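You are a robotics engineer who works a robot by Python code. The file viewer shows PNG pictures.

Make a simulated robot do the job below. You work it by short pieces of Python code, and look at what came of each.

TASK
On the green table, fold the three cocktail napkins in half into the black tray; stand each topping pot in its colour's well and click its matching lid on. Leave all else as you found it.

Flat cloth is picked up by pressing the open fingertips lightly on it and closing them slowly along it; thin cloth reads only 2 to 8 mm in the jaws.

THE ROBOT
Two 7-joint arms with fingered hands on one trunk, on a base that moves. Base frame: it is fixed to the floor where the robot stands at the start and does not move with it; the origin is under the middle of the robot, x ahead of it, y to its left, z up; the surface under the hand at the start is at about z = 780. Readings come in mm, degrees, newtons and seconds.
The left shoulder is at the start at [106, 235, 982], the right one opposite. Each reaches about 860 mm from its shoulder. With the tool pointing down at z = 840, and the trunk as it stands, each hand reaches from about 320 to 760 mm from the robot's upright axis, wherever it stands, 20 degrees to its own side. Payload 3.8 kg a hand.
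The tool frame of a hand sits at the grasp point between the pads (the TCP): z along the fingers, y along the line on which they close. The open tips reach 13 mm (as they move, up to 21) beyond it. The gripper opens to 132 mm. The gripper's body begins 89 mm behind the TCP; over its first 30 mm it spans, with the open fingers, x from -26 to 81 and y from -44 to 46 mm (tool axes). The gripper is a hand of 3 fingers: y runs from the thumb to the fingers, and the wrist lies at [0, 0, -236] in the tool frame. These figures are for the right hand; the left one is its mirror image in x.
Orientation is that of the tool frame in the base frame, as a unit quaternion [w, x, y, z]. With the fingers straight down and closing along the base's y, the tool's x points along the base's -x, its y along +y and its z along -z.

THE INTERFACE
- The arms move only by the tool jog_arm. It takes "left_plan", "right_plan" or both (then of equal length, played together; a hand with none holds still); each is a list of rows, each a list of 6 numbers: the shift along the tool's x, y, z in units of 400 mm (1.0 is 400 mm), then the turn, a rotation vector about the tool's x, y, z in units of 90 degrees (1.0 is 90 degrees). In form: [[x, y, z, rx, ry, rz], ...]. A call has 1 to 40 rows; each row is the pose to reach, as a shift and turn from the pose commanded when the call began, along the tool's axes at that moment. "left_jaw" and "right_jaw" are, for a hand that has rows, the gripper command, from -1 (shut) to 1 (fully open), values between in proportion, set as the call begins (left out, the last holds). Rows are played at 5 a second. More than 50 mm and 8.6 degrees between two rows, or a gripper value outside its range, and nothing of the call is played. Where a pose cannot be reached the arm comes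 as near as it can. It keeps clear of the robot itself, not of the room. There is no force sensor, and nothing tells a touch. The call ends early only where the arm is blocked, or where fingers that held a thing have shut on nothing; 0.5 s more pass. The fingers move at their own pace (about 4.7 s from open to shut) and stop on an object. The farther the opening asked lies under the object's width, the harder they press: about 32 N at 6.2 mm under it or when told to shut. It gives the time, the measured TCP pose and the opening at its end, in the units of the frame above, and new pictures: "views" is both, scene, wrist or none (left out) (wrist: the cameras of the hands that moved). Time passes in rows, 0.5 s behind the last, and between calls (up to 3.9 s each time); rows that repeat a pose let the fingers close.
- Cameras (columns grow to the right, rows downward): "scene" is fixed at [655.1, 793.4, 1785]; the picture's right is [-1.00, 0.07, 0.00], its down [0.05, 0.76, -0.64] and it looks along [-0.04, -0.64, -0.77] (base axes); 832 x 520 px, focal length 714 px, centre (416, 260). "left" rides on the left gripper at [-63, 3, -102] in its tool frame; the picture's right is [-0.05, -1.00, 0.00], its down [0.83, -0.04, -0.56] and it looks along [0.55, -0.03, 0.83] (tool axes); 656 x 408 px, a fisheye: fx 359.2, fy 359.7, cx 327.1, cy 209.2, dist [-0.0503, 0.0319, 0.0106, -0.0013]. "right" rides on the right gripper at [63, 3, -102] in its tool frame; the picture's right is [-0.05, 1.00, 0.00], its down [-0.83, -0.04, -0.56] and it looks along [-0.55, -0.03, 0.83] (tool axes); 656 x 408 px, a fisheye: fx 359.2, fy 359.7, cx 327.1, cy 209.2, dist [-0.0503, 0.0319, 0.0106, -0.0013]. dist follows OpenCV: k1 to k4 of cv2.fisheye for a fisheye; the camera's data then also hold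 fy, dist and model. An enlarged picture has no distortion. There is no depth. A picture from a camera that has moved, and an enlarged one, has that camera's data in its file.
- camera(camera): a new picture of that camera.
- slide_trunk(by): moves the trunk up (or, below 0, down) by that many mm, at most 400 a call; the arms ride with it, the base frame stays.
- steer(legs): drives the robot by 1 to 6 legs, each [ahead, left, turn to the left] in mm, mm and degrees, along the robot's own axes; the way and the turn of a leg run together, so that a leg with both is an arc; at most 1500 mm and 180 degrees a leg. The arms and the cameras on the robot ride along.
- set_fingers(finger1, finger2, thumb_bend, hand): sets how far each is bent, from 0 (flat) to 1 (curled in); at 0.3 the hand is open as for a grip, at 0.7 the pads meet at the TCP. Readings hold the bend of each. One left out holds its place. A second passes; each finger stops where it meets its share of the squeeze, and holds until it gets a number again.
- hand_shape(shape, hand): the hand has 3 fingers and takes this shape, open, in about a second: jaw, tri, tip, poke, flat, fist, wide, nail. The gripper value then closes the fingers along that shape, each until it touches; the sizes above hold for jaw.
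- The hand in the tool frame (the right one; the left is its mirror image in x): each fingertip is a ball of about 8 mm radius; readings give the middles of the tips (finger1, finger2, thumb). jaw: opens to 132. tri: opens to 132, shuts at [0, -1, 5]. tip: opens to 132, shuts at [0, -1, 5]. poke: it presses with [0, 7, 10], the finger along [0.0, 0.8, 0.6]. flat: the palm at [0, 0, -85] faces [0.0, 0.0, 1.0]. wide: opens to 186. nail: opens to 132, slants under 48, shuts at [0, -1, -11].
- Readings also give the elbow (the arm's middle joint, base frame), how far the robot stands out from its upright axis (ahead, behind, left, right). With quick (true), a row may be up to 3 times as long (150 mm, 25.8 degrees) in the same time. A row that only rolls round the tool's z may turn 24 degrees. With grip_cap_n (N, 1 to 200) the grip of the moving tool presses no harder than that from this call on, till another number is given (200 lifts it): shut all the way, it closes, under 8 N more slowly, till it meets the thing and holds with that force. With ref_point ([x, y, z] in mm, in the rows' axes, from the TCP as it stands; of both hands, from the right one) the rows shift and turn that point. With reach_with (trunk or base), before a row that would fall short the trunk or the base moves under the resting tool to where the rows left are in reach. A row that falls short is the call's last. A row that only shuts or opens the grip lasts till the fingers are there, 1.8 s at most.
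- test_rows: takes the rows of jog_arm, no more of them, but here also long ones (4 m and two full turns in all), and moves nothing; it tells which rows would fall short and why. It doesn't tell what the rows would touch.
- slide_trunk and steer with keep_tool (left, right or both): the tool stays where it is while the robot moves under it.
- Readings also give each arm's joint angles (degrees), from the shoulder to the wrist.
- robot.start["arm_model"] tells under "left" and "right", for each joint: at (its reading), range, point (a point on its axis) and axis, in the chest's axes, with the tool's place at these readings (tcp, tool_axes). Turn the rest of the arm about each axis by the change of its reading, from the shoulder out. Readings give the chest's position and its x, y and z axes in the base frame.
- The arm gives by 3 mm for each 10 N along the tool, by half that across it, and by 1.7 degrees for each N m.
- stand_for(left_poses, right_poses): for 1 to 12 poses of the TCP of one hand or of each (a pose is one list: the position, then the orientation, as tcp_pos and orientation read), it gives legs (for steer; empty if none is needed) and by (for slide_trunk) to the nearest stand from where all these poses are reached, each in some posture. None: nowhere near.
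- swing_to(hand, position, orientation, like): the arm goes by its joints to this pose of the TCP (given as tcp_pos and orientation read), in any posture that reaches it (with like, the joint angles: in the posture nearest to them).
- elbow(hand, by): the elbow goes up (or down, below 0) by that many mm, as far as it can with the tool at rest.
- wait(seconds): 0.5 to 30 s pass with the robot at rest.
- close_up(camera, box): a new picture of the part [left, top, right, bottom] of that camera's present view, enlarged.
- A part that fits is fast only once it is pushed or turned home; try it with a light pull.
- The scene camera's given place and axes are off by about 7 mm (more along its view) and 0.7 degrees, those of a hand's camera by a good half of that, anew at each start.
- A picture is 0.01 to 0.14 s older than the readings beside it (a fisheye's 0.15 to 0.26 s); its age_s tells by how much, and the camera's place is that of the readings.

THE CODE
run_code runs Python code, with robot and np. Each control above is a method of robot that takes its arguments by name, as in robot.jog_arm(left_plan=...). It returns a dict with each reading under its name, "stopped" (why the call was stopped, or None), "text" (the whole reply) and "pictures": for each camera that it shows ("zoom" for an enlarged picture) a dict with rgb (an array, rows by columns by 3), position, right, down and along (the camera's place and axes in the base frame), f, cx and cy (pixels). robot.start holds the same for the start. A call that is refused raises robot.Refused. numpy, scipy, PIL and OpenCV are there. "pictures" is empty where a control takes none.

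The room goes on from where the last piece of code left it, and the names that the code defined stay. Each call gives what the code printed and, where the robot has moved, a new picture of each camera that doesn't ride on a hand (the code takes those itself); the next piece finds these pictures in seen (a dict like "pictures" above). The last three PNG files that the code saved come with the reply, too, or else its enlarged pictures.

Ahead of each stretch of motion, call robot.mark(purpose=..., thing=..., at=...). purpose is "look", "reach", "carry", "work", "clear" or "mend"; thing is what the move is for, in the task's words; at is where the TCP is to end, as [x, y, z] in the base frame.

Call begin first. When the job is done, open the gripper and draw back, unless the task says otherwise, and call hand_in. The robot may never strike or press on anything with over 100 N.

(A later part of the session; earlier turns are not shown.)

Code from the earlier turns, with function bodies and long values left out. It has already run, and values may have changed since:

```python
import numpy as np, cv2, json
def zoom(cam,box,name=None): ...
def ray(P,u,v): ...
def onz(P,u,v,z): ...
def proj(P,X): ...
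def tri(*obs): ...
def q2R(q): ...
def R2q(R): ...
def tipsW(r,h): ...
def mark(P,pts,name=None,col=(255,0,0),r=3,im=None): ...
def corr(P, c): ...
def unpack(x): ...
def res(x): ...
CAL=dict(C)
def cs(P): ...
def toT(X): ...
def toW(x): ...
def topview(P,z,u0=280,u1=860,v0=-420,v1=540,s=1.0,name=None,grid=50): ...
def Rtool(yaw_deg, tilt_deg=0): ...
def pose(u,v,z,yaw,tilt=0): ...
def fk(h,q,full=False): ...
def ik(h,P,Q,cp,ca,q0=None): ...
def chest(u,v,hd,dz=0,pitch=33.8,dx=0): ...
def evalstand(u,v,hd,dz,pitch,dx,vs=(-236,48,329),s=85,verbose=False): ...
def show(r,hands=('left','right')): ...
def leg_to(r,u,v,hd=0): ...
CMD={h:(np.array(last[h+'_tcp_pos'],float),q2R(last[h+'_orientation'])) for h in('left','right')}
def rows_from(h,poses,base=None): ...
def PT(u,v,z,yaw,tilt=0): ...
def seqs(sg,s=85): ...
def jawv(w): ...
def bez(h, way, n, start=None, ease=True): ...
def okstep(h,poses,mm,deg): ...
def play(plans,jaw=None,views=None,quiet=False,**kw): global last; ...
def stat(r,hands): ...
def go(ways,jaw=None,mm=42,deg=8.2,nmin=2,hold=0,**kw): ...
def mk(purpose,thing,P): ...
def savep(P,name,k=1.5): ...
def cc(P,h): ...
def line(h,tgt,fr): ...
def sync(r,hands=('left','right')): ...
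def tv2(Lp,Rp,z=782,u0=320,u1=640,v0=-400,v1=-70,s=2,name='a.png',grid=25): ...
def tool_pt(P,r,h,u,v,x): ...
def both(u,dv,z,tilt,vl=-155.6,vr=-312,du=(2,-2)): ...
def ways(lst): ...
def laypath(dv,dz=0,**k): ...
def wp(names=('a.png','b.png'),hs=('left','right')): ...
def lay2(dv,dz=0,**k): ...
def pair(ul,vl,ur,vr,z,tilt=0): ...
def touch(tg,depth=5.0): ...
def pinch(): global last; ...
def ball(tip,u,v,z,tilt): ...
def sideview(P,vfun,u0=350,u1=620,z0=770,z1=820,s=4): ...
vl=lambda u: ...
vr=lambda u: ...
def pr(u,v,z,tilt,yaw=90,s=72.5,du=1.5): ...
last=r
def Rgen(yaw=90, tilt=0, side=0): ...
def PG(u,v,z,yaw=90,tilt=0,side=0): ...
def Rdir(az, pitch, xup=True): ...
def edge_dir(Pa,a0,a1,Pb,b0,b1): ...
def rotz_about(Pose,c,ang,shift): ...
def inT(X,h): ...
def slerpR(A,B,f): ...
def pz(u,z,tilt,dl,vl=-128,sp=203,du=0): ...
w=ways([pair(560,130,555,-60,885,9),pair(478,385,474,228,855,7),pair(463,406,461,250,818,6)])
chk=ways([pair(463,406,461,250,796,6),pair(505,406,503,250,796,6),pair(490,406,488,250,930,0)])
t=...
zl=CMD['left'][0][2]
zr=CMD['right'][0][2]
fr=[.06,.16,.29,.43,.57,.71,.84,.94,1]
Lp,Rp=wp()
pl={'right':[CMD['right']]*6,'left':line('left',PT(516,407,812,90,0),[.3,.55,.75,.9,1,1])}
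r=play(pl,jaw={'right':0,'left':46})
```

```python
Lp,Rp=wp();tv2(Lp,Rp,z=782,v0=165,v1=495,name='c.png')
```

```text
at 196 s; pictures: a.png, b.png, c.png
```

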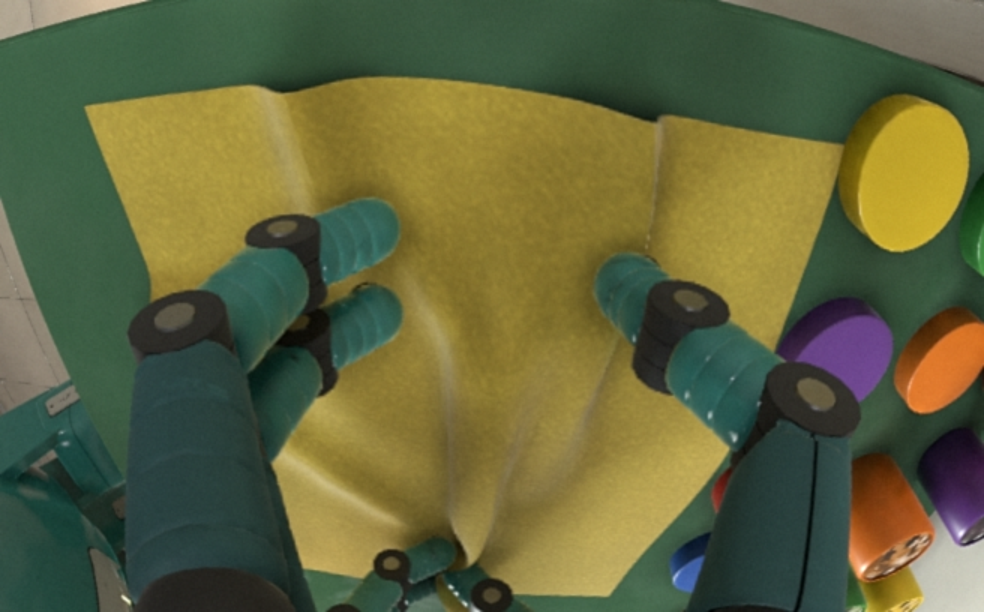

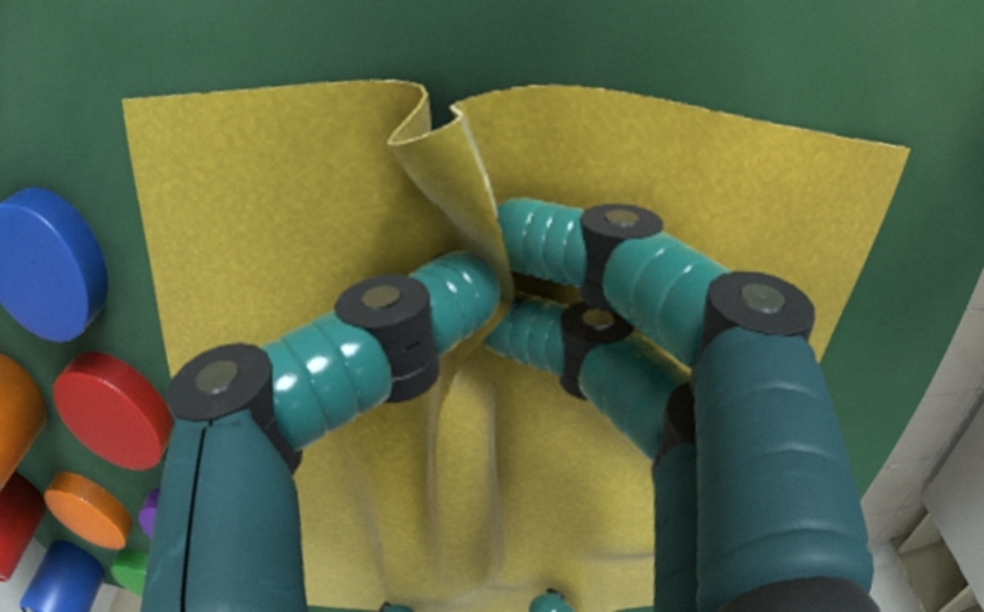

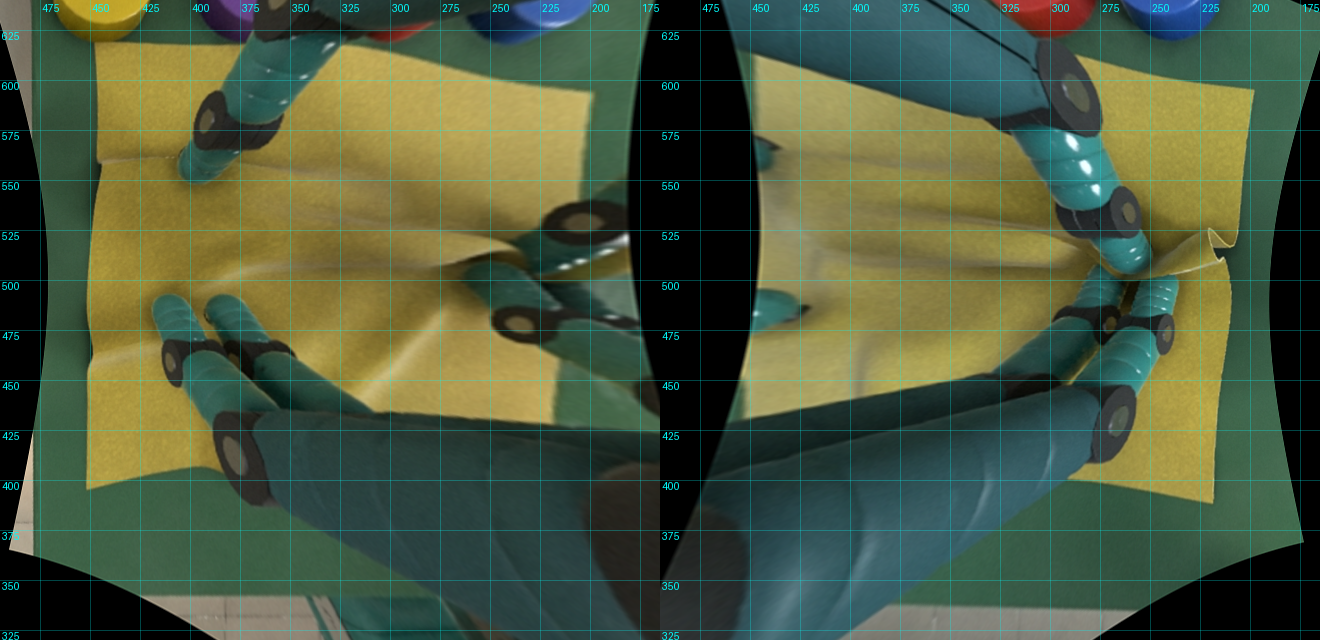

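```python
import inspect
Lp,Rp=wp()
print({h:(np.round(toT(CMD[h][0]),1)) for h in CMD})
```

```text
{'left': array([516., 407., 812.]), 'right': array([504.5, 250. , 793.2])}
at 196 s; pictures: a.png, b.png
```

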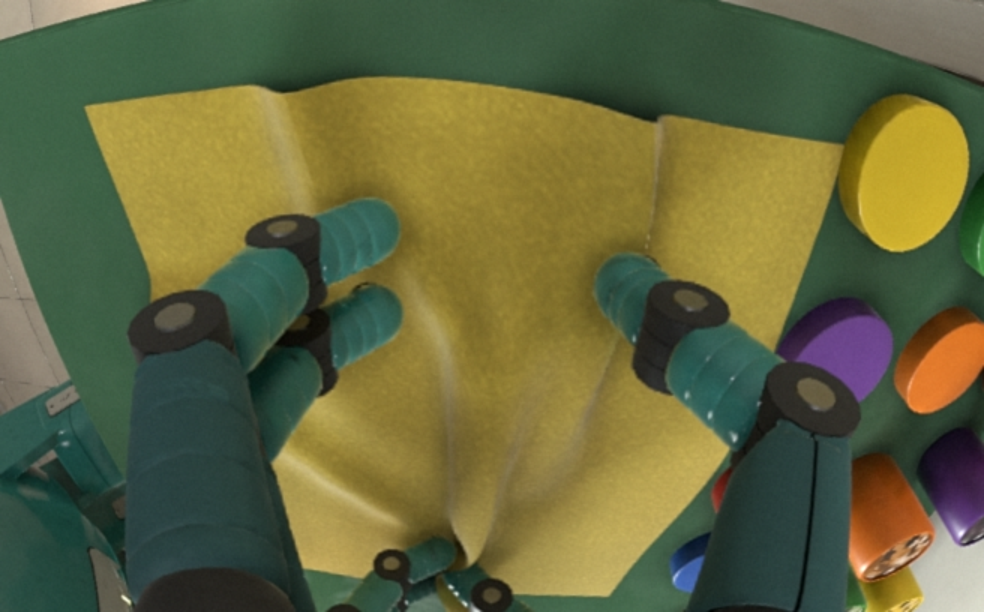

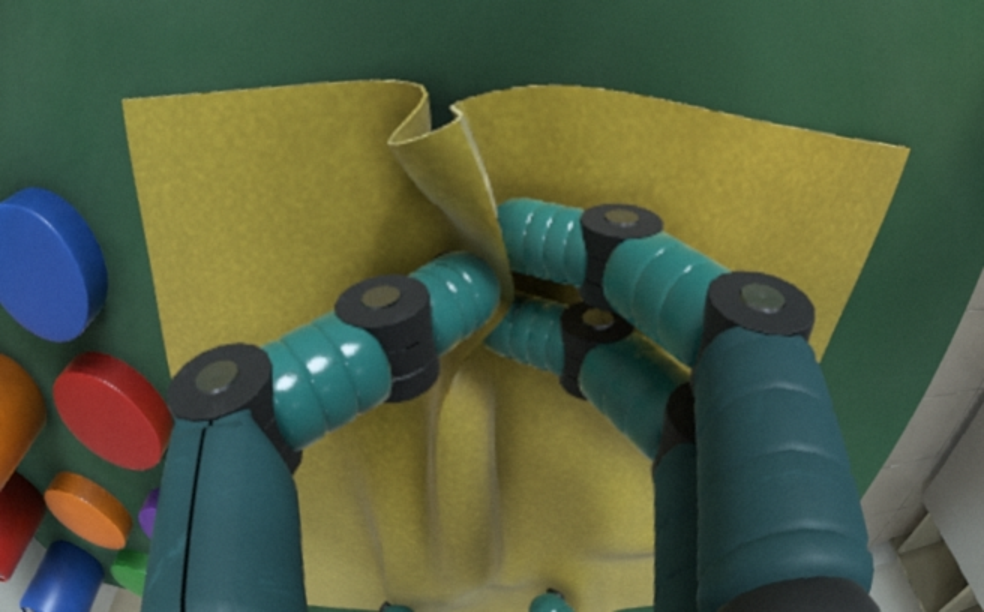

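```python
tv2(Lp,Rp,782,370,680,170,490,2,'a.png',25)
S=robot.camera(camera='scene')['pictures']['scene'];savep(S,'b.png')
print(last['text'] if 'text' in last else last)
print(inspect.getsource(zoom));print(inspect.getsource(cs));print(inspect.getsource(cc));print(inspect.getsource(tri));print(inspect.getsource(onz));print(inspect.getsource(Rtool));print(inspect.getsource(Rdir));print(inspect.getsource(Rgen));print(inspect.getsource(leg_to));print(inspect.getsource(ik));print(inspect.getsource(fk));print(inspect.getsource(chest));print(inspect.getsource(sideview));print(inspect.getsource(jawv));print(CAL)
```

```text
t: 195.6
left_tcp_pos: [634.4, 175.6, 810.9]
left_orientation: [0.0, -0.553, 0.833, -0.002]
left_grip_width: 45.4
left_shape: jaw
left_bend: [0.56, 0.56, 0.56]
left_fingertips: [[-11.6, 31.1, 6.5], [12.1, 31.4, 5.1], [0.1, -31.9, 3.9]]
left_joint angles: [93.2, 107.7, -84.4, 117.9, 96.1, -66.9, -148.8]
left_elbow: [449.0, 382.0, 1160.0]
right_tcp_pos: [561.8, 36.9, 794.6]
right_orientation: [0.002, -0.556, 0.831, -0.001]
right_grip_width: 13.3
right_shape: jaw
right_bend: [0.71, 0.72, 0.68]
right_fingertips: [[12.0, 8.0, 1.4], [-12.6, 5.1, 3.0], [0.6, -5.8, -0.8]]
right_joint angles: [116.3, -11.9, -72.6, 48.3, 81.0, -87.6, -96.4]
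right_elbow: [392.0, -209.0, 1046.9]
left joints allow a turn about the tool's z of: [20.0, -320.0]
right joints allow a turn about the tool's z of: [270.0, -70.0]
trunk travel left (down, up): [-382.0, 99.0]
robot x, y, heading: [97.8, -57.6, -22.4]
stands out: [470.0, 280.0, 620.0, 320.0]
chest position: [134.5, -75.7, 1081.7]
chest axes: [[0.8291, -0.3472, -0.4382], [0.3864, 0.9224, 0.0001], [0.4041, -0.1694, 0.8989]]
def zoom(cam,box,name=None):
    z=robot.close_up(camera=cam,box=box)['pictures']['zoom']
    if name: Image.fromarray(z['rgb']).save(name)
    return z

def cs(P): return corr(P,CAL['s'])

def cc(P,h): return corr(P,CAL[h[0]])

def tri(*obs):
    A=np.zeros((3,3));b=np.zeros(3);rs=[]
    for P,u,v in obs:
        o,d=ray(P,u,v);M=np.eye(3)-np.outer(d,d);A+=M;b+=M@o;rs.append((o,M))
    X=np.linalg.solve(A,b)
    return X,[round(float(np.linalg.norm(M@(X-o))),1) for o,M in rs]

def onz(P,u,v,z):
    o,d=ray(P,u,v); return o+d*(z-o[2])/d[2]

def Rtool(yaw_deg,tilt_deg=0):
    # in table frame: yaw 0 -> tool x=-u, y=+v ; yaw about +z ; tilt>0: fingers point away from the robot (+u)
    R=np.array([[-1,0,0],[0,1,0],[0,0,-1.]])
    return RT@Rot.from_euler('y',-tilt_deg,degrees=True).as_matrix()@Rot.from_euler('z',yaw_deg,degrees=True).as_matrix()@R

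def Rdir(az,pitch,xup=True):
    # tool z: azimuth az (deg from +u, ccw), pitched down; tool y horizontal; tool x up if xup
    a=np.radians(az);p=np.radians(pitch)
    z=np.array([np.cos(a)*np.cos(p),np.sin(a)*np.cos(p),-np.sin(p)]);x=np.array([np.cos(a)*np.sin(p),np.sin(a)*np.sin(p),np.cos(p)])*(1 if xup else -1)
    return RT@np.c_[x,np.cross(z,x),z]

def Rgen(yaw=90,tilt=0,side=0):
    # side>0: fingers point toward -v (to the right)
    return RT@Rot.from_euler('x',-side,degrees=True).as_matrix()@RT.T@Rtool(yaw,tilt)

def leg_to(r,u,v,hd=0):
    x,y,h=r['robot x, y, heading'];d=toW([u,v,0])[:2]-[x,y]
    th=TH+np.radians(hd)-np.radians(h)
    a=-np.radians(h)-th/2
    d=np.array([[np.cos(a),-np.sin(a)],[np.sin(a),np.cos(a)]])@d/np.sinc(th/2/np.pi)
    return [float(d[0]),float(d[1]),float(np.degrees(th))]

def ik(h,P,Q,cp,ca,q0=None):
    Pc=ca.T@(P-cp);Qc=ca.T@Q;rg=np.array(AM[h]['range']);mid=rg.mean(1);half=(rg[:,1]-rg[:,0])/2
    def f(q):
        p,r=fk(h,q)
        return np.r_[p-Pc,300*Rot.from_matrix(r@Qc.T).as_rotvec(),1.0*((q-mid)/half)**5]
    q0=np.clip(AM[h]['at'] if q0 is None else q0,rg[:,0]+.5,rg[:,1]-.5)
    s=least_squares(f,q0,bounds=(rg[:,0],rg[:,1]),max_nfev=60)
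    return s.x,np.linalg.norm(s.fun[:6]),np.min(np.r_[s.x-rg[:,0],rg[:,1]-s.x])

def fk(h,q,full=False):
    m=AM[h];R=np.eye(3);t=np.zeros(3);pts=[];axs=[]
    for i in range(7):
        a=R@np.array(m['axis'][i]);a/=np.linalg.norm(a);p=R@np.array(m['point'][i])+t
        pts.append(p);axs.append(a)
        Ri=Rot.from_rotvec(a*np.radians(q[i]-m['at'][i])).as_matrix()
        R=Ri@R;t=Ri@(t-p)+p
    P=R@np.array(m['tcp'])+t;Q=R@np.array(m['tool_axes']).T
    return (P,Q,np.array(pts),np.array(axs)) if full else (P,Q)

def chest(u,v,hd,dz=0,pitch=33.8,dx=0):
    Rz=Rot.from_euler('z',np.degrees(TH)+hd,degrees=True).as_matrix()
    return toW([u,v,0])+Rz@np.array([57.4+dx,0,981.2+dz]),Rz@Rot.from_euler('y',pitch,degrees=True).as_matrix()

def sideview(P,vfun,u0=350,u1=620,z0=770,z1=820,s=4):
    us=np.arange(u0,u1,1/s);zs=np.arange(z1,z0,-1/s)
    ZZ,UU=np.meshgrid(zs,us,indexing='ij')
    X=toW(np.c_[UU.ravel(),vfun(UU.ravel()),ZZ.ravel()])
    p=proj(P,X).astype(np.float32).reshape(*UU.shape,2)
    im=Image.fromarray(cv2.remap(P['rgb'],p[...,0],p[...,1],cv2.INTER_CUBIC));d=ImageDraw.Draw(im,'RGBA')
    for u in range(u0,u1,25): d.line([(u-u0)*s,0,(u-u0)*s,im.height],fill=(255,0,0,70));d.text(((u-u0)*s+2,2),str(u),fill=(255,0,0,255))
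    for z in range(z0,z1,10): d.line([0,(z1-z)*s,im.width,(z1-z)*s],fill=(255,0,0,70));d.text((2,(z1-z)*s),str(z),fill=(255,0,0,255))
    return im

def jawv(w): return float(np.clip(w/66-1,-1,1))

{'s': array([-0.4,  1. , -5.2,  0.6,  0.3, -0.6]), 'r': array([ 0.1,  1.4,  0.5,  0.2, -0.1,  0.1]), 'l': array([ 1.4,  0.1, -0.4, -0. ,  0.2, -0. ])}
at 196 s; pictures: a.png, b.png
```

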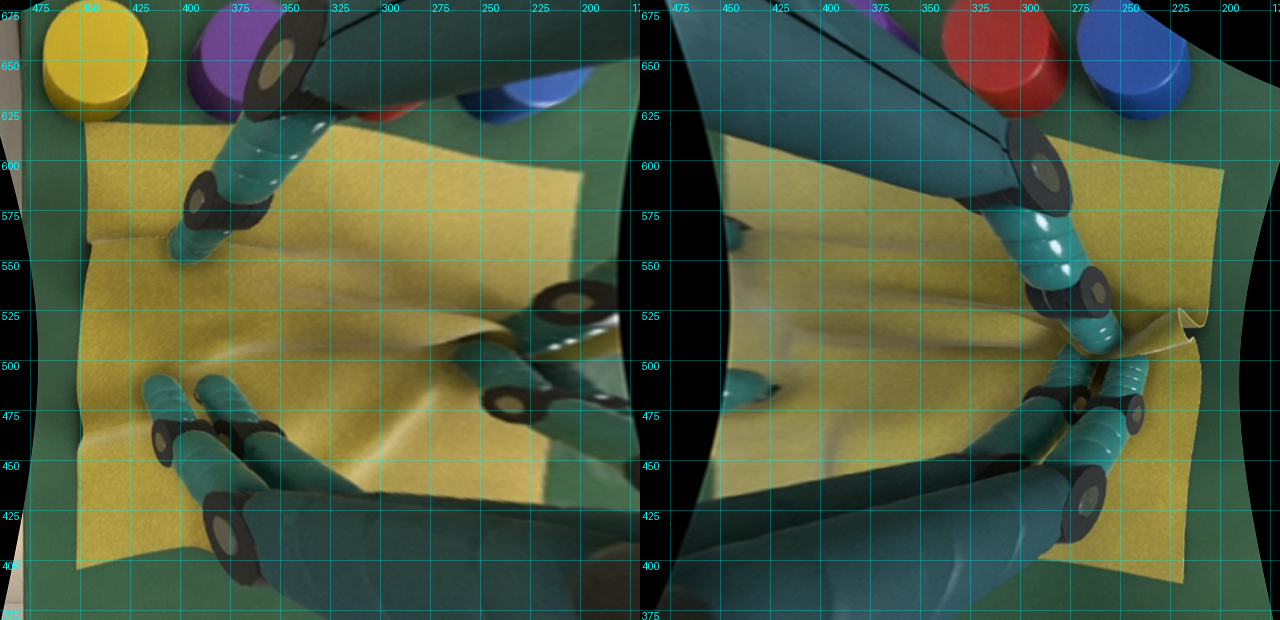

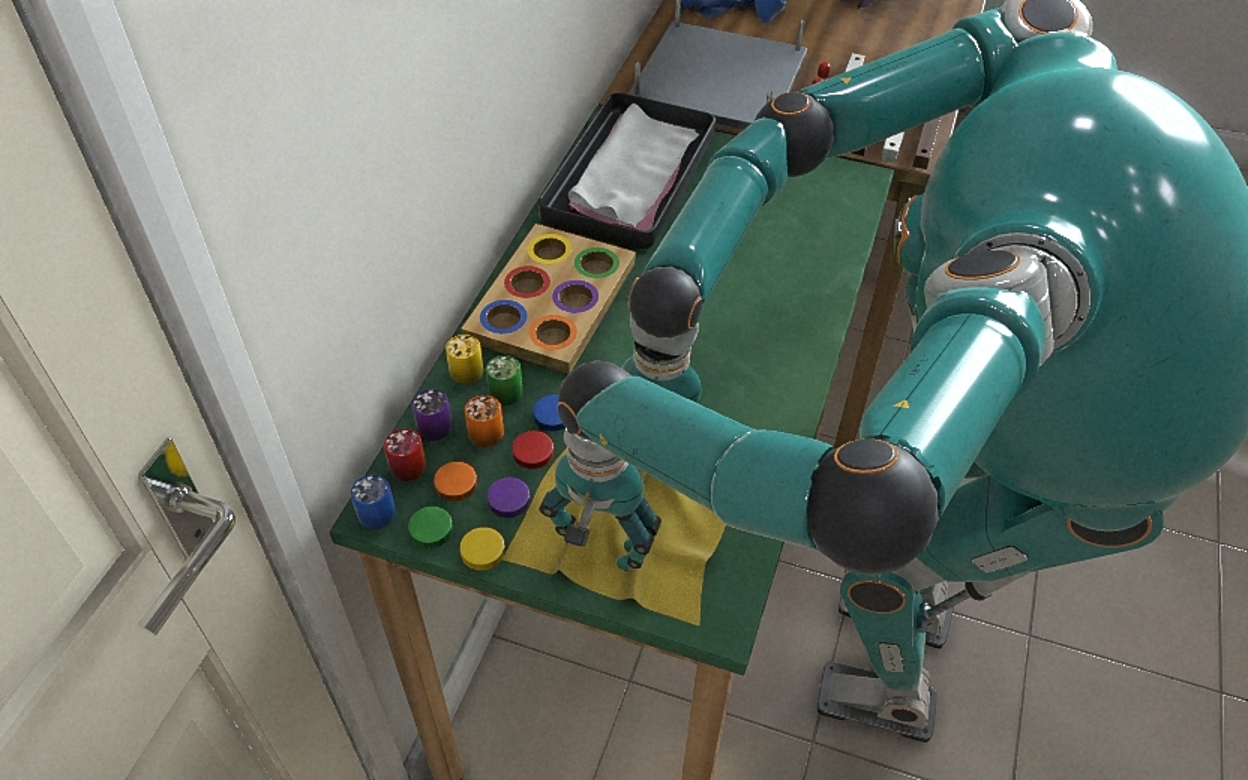

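```python
mk('reach','yellow napkin',toW([518,407,793]))
r=play({'left':line('left',PT(518,407,792.6,90,0),[.35,.7,.9,1])})
Lp,Rp=wp()
tv2(Lp,Rp,782,370,680,170,490,2,'b.png',25)
```

```text
t196.7 left T [518.6 407.6 797.6] err [0.6 0.6 5. ] ang [ 0.1 -0.1 -0.1] w 46.7 tips [[-11.8, 31.3, 4.6], [12.1, 31.4, 5.1], [0.1, -31.9, 3.9]] q [91.7, 106.3, -84.9, 117.0, 94.8, -65.2, -148.3]
at 197 s; pictures: scene, a.png, b.png
```

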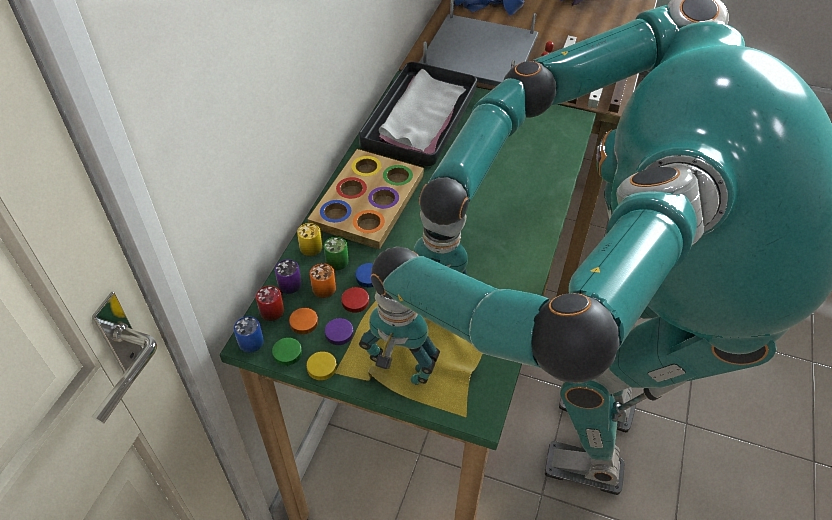

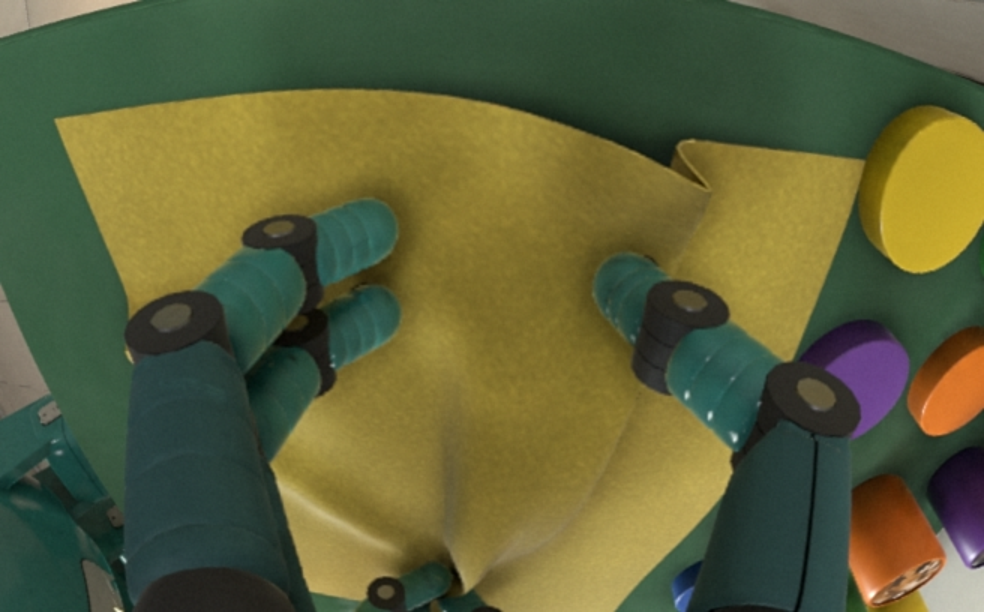

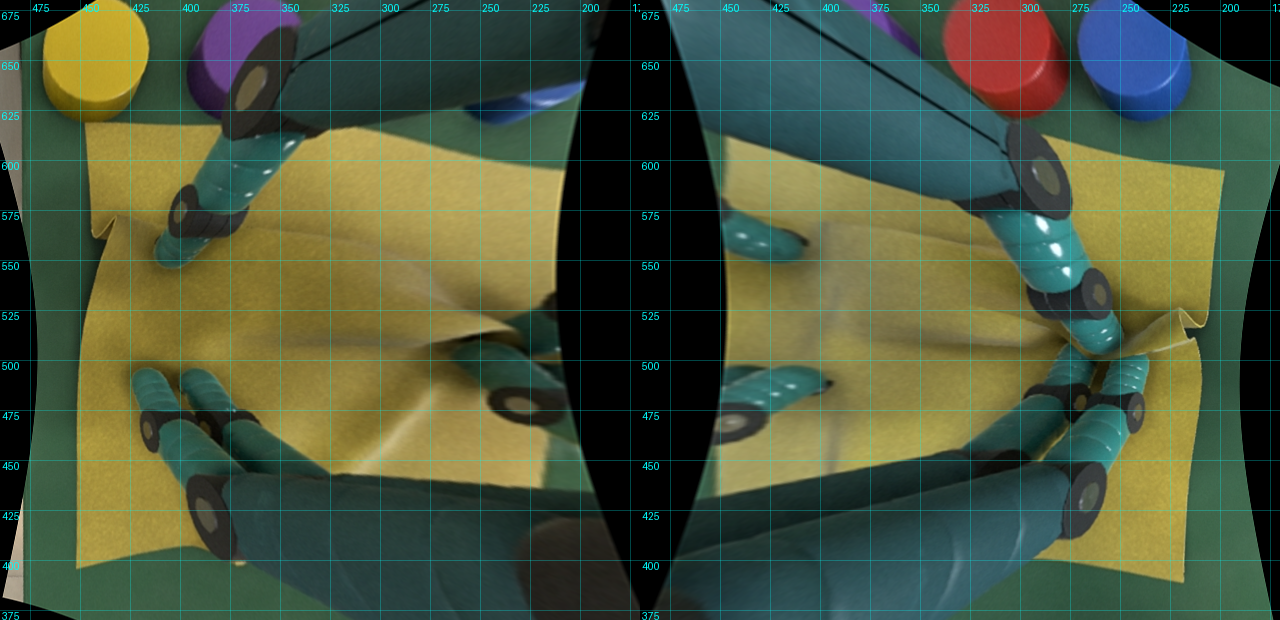

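```python
mk('reach','yellow napkin',toW([526,407,793]))
r=play({'left':[PT(518.5,407,800.5,90,0),PT(524,407,802,90,0),PT(526,407,797,90,0),PT(526,407,793,90,0)]})
Lp,Rp=wp()
tv2(Lp,Rp,782,370,680,170,490,2,'b.png',25)
```

```text
t197.7 left T [526.6 406.5 797.7] err [ 0.6 -0.5  4.7] ang [ 0.  -0.2 -0.1] w 47.0 tips [[-11.8, 31.3, 4.6], [12.1, 31.4, 5.1], [0.1, -31.9, 3.9]] q [91.7, 105.0, -84.3, 115.5, 95.1, -65.7, -148.6]
at 198 s; pictures: scene, a.png, b.png
```

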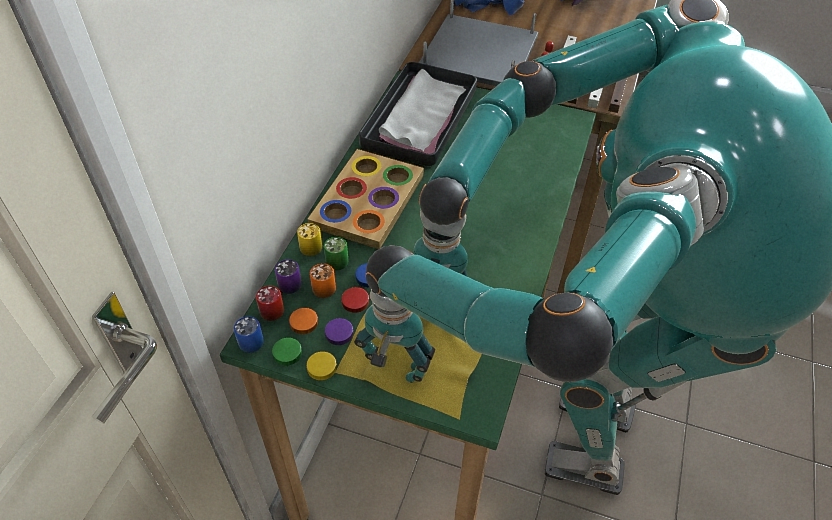

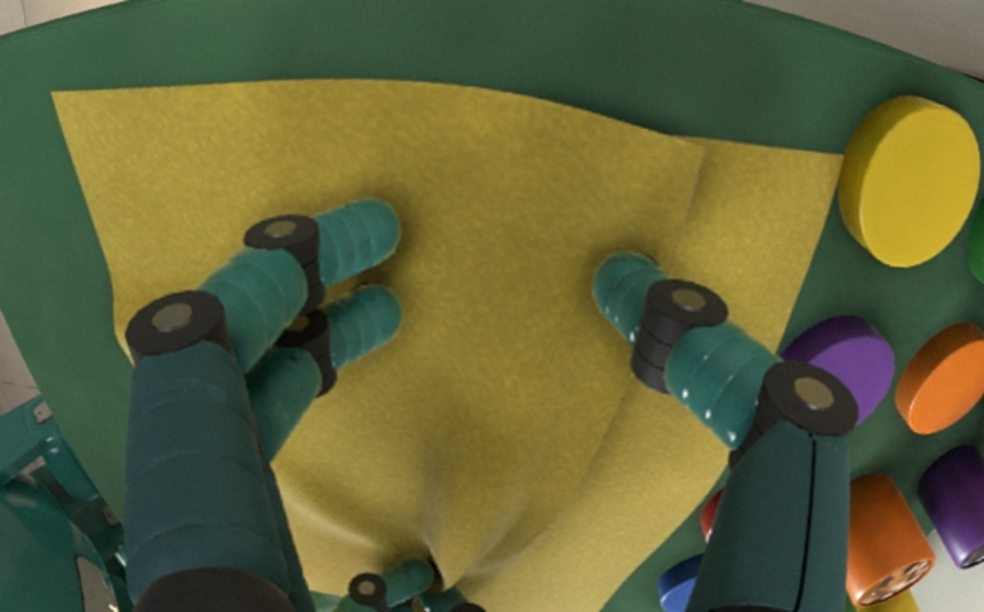

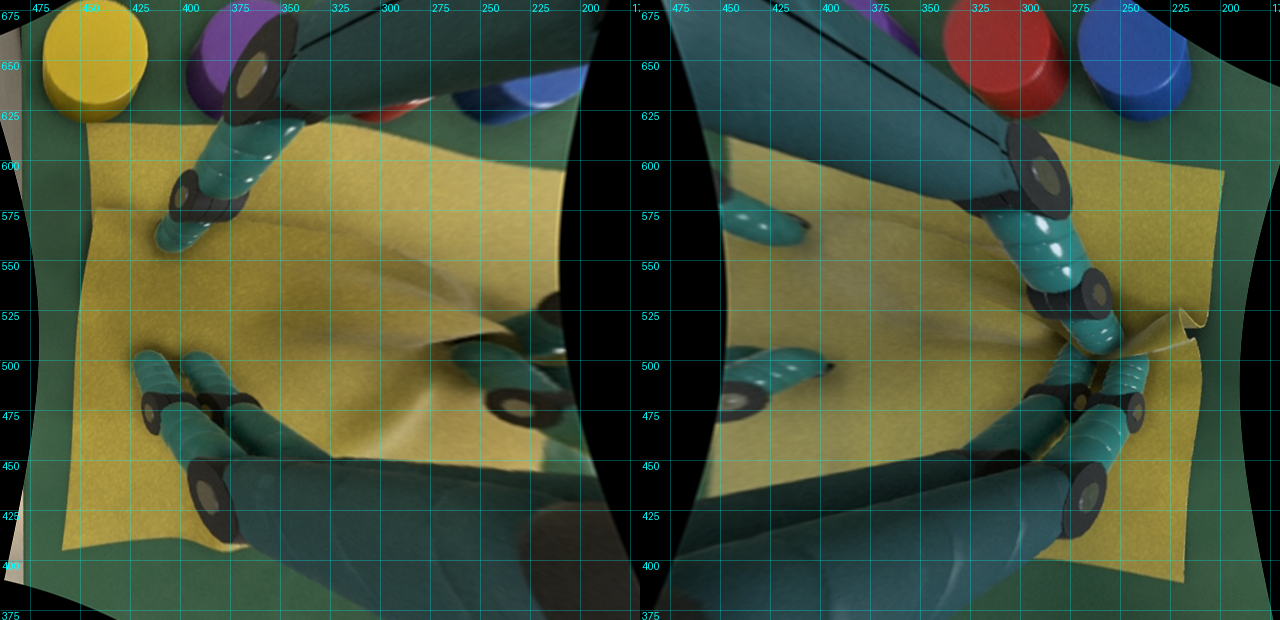

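```python
mk('mend','yellow napkin',toW([534,409,793]))
r=play({'left':[PT(526,407,806,90,0),PT(526,407,818,90,0),PT(530,408,821,90,0),PT(534,409,817,90,0),PT(534,409,806,90,0),PT(534,409,797,90,0),PT(534,409,793.2,90,0)]})
Lp,Rp=wp()
tv2(Lp,Rp,782,370,680,170,490,2,'b.png',25)
```

```text
t199.3 left T [535.  409.2 797.9] err [1.  0.2 4.7] ang [ 0.  -0.4 -0.1] w 46.9 tips [[-11.8, 31.3, 4.6], [12.1, 31.4, 5.1], [0.1, -31.9, 3.9]] q [90.8, 104.0, -83.0, 113.7, 95.3, -66.1, -149.3]
at 199 s; pictures: scene, a.png, b.png
```

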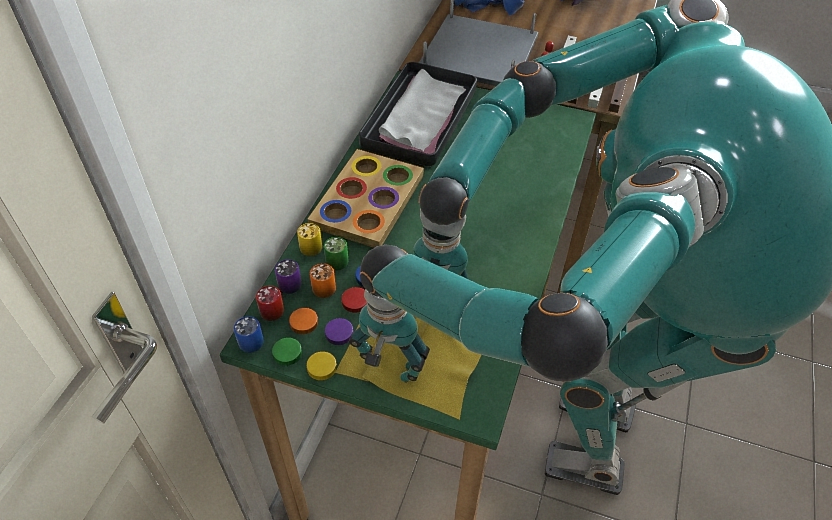

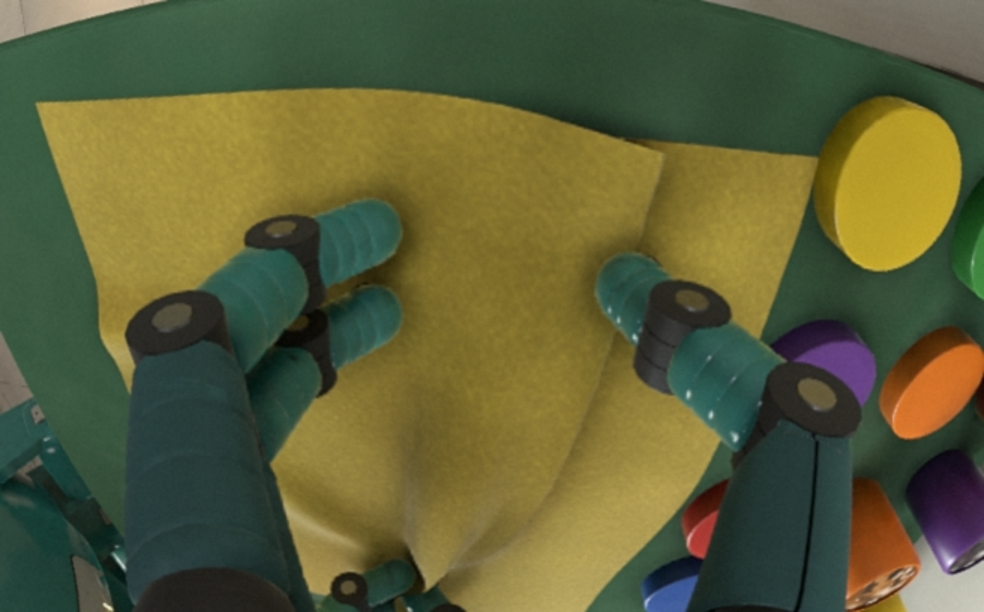

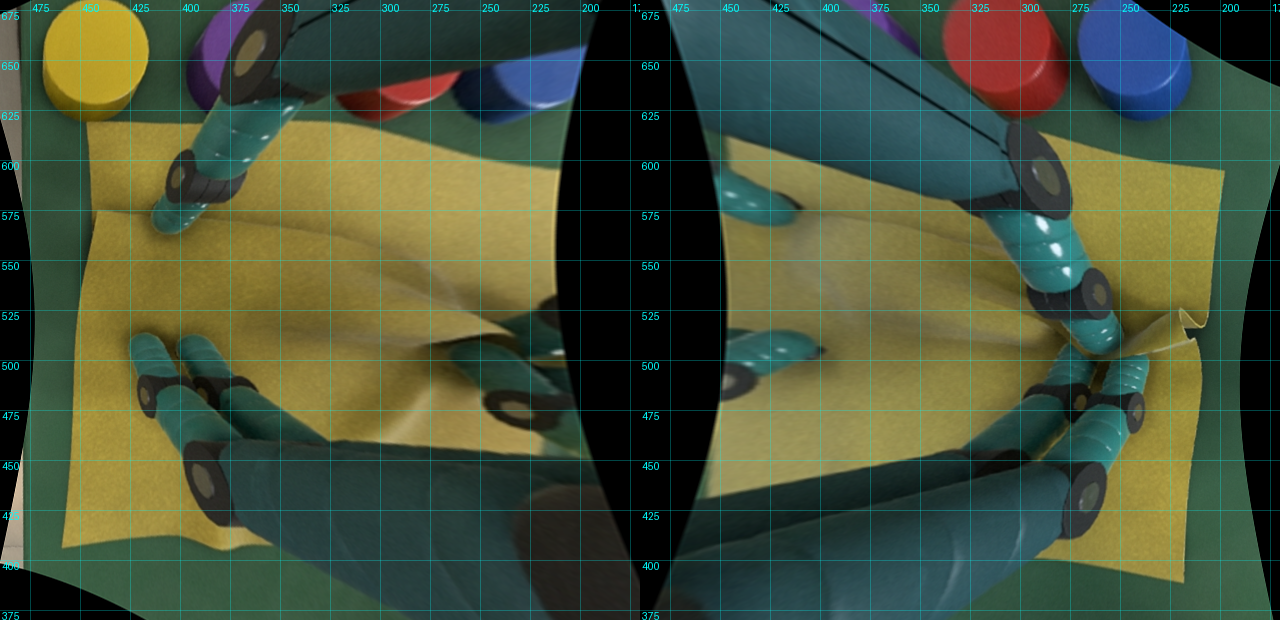

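```python
mk('reach','yellow napkin',toW([534,409,793]))
r=play({'left':[CMD['left']]*8},jaw={'left':0})
Lp,Rp=wp()
tv2(Lp,Rp,782,370,680,170,490,2,'b.png',25)
```

```text
t202.0 left T [534.6 408.9 796. ] err [ 0.6 -0.1  2.8] ang [-0.1 -0.2 -0.1] w 9.8 tips [[-12.0, 8.3, 3.0], [12.0, 9.0, 3.1], [-0.3, -0.8, -2.1]] q [90.7, 103.9, -83.1, 113.5, 95.5, -66.1, -149.5]
at 202 s; pictures: scene, a.png, b.png
```

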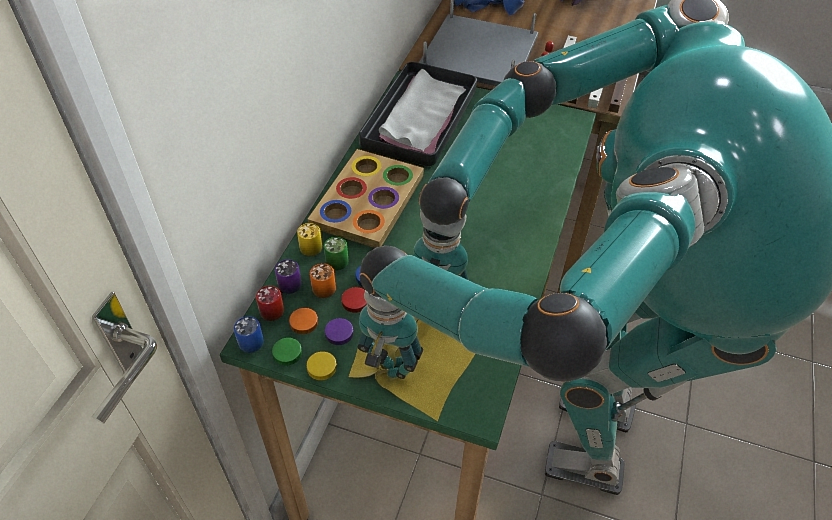

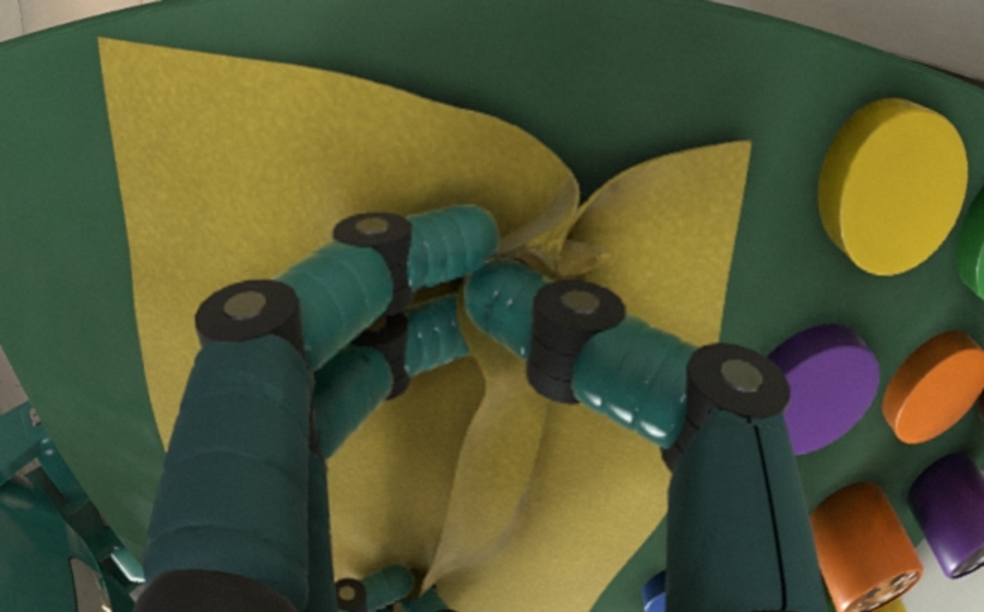

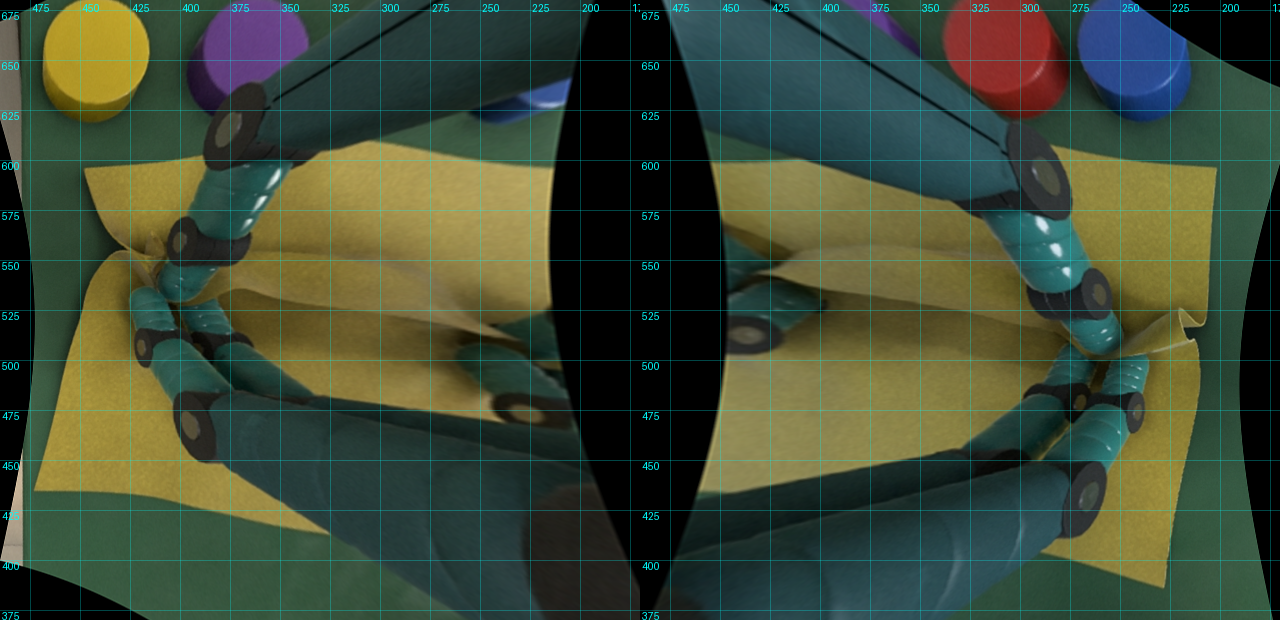

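```python
mk('carry','yellow napkin',toW([510,400,945]))
r=go(ways([pair(533,407.5,504.5,251,812),pair(524,404,506,250,860),pair(512,400,508,245,945)]),mm=26)
Lp,Rp=wp()
```

```text
t204.1 left T [512.7 400.3 943.9] err [ 0.7  0.3 -1.1] ang [-0.1 -0.2 -0.3] w 7.4 tips [[-12.4, 8.3, 3.9], [12.0, 9.0, 3.1], [-0.3, -0.8, -2.1]] q [101.0, 113.0, -68.9, 117.2, 108.0, -87.8, -150.4]
t204.1 right T [508.2 245.2 944. ] err [ 0.2  0.2 -1. ] ang [-0.1  0.2  0.3] w 7.6 tips [[12.0, 6.2, 1.8], [-12.2, 2.9, 3.5], [-0.5, -4.7, -1.3]] q [130.7, -7.4, -61.9, 47.8, 88.7, -100.0, -97.0]
at 205 s; pictures: scene, a.png, b.png
```

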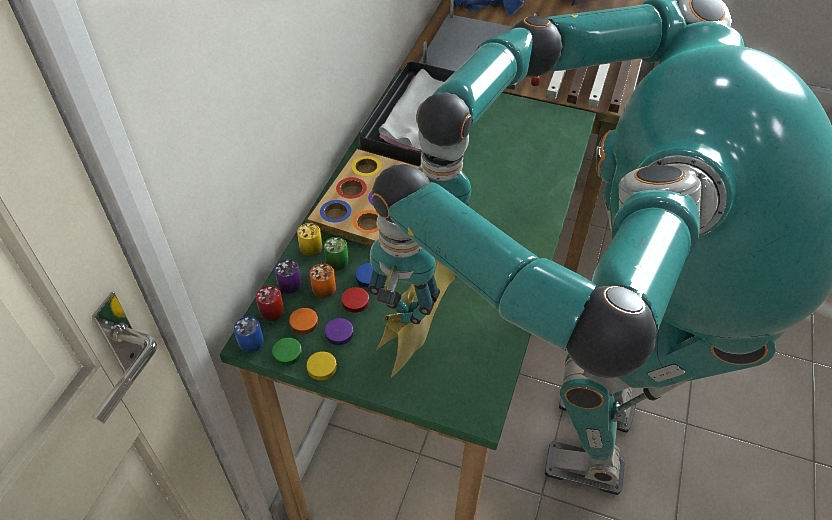

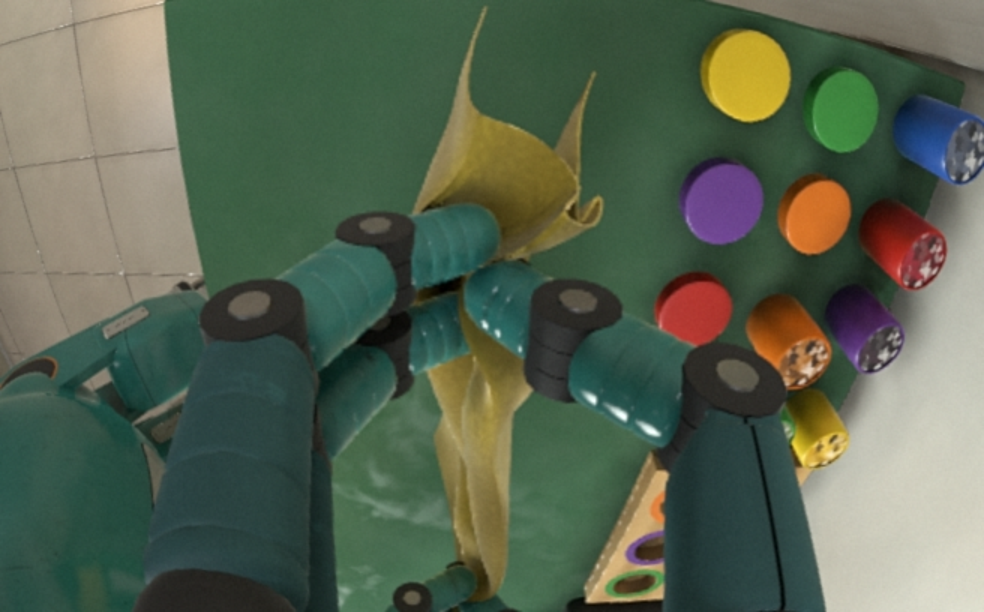

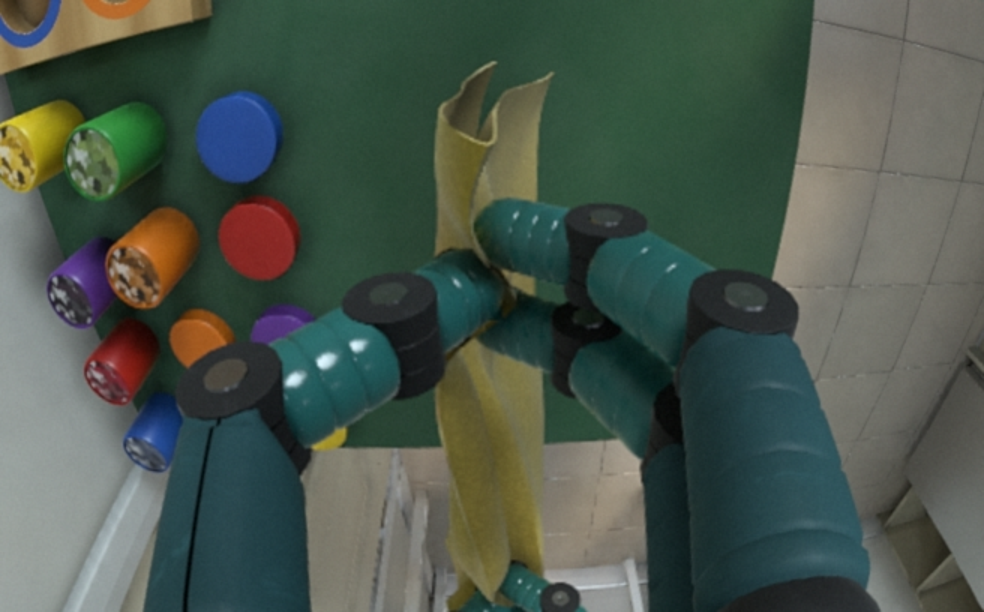

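```python
Zs=zoom('scene',[340,250,500,390],'a.png')
Zl=zoom('left',[240,0,440,220],'b.png')
print(Zs['rgb'].shape,Zl['rgb'].shape)
YL,YR=Lp,Rp
```

```text
(520, 832, 3) (656, 656, 3)
at 205 s; pictures: a.png, b.png
```

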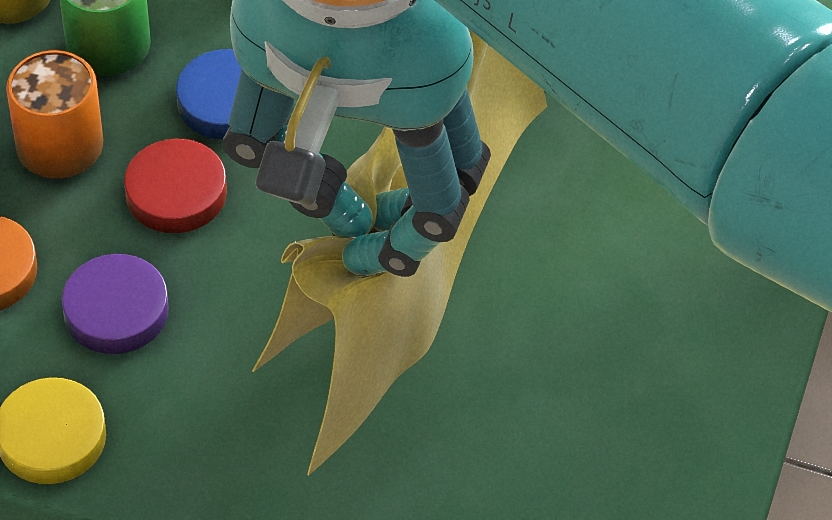

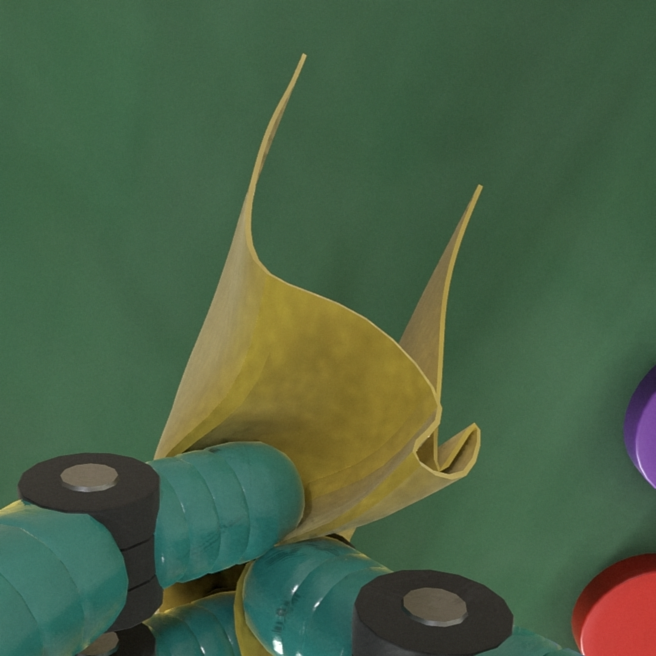

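```python
zs=cs(Zs);zl=cc(Zl,'l')
for n,a,b in [('near',(309,474),(304,55)),('far',(254,371),(480,186)),('loop2',(287,247),(475,428)),('loop1',(303,250),(438,405))]:
    X,e=tri((zs,*a),(zl,*b));print(n,toT(X),e)
Zr=zoom('right',[250,20,410,200],'b.png')
Z2=zoom('scene',[400,200,520,300],'a.png')
```

```text
near [512.6 459.2 846.2] [2.1, 2.1]
far [540.7 444.4 887.9] [1.9, 1.9]
loop2 [528.7 432.9 963. ] [1.6, 1.6]
loop1 [522.3 436.5 968.8] [3.0, 3.0]
at 205 s; pictures: b.png, a.png
```

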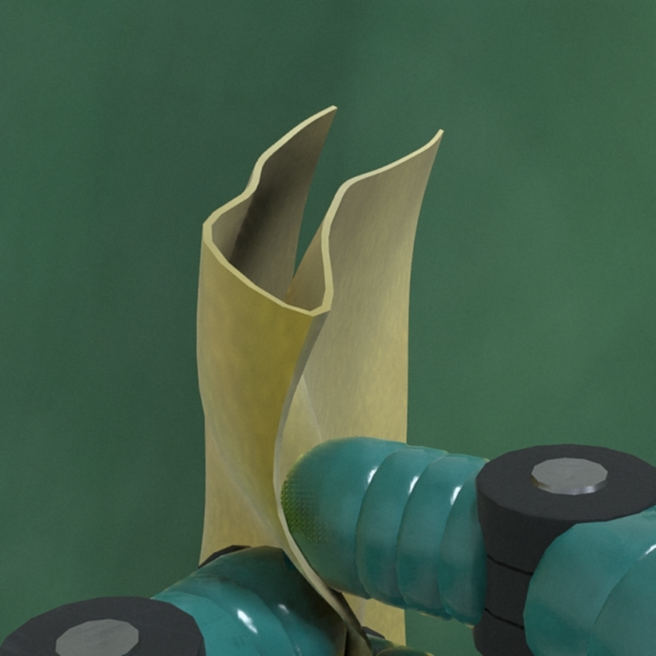

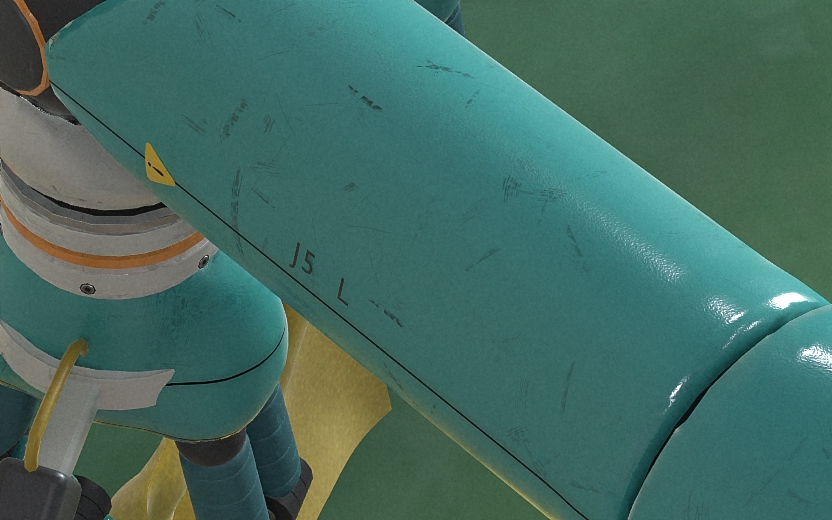

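```python
Za=zoom('scene',[375,285,425,335],'a.png')
Zb=zoom('left',[260,150,400,408],'b.png')
Zc=zoom('right',[280,280,400,408],'c.png')
```

```text
at 205 s; pictures: a.png, b.png, c.png
```

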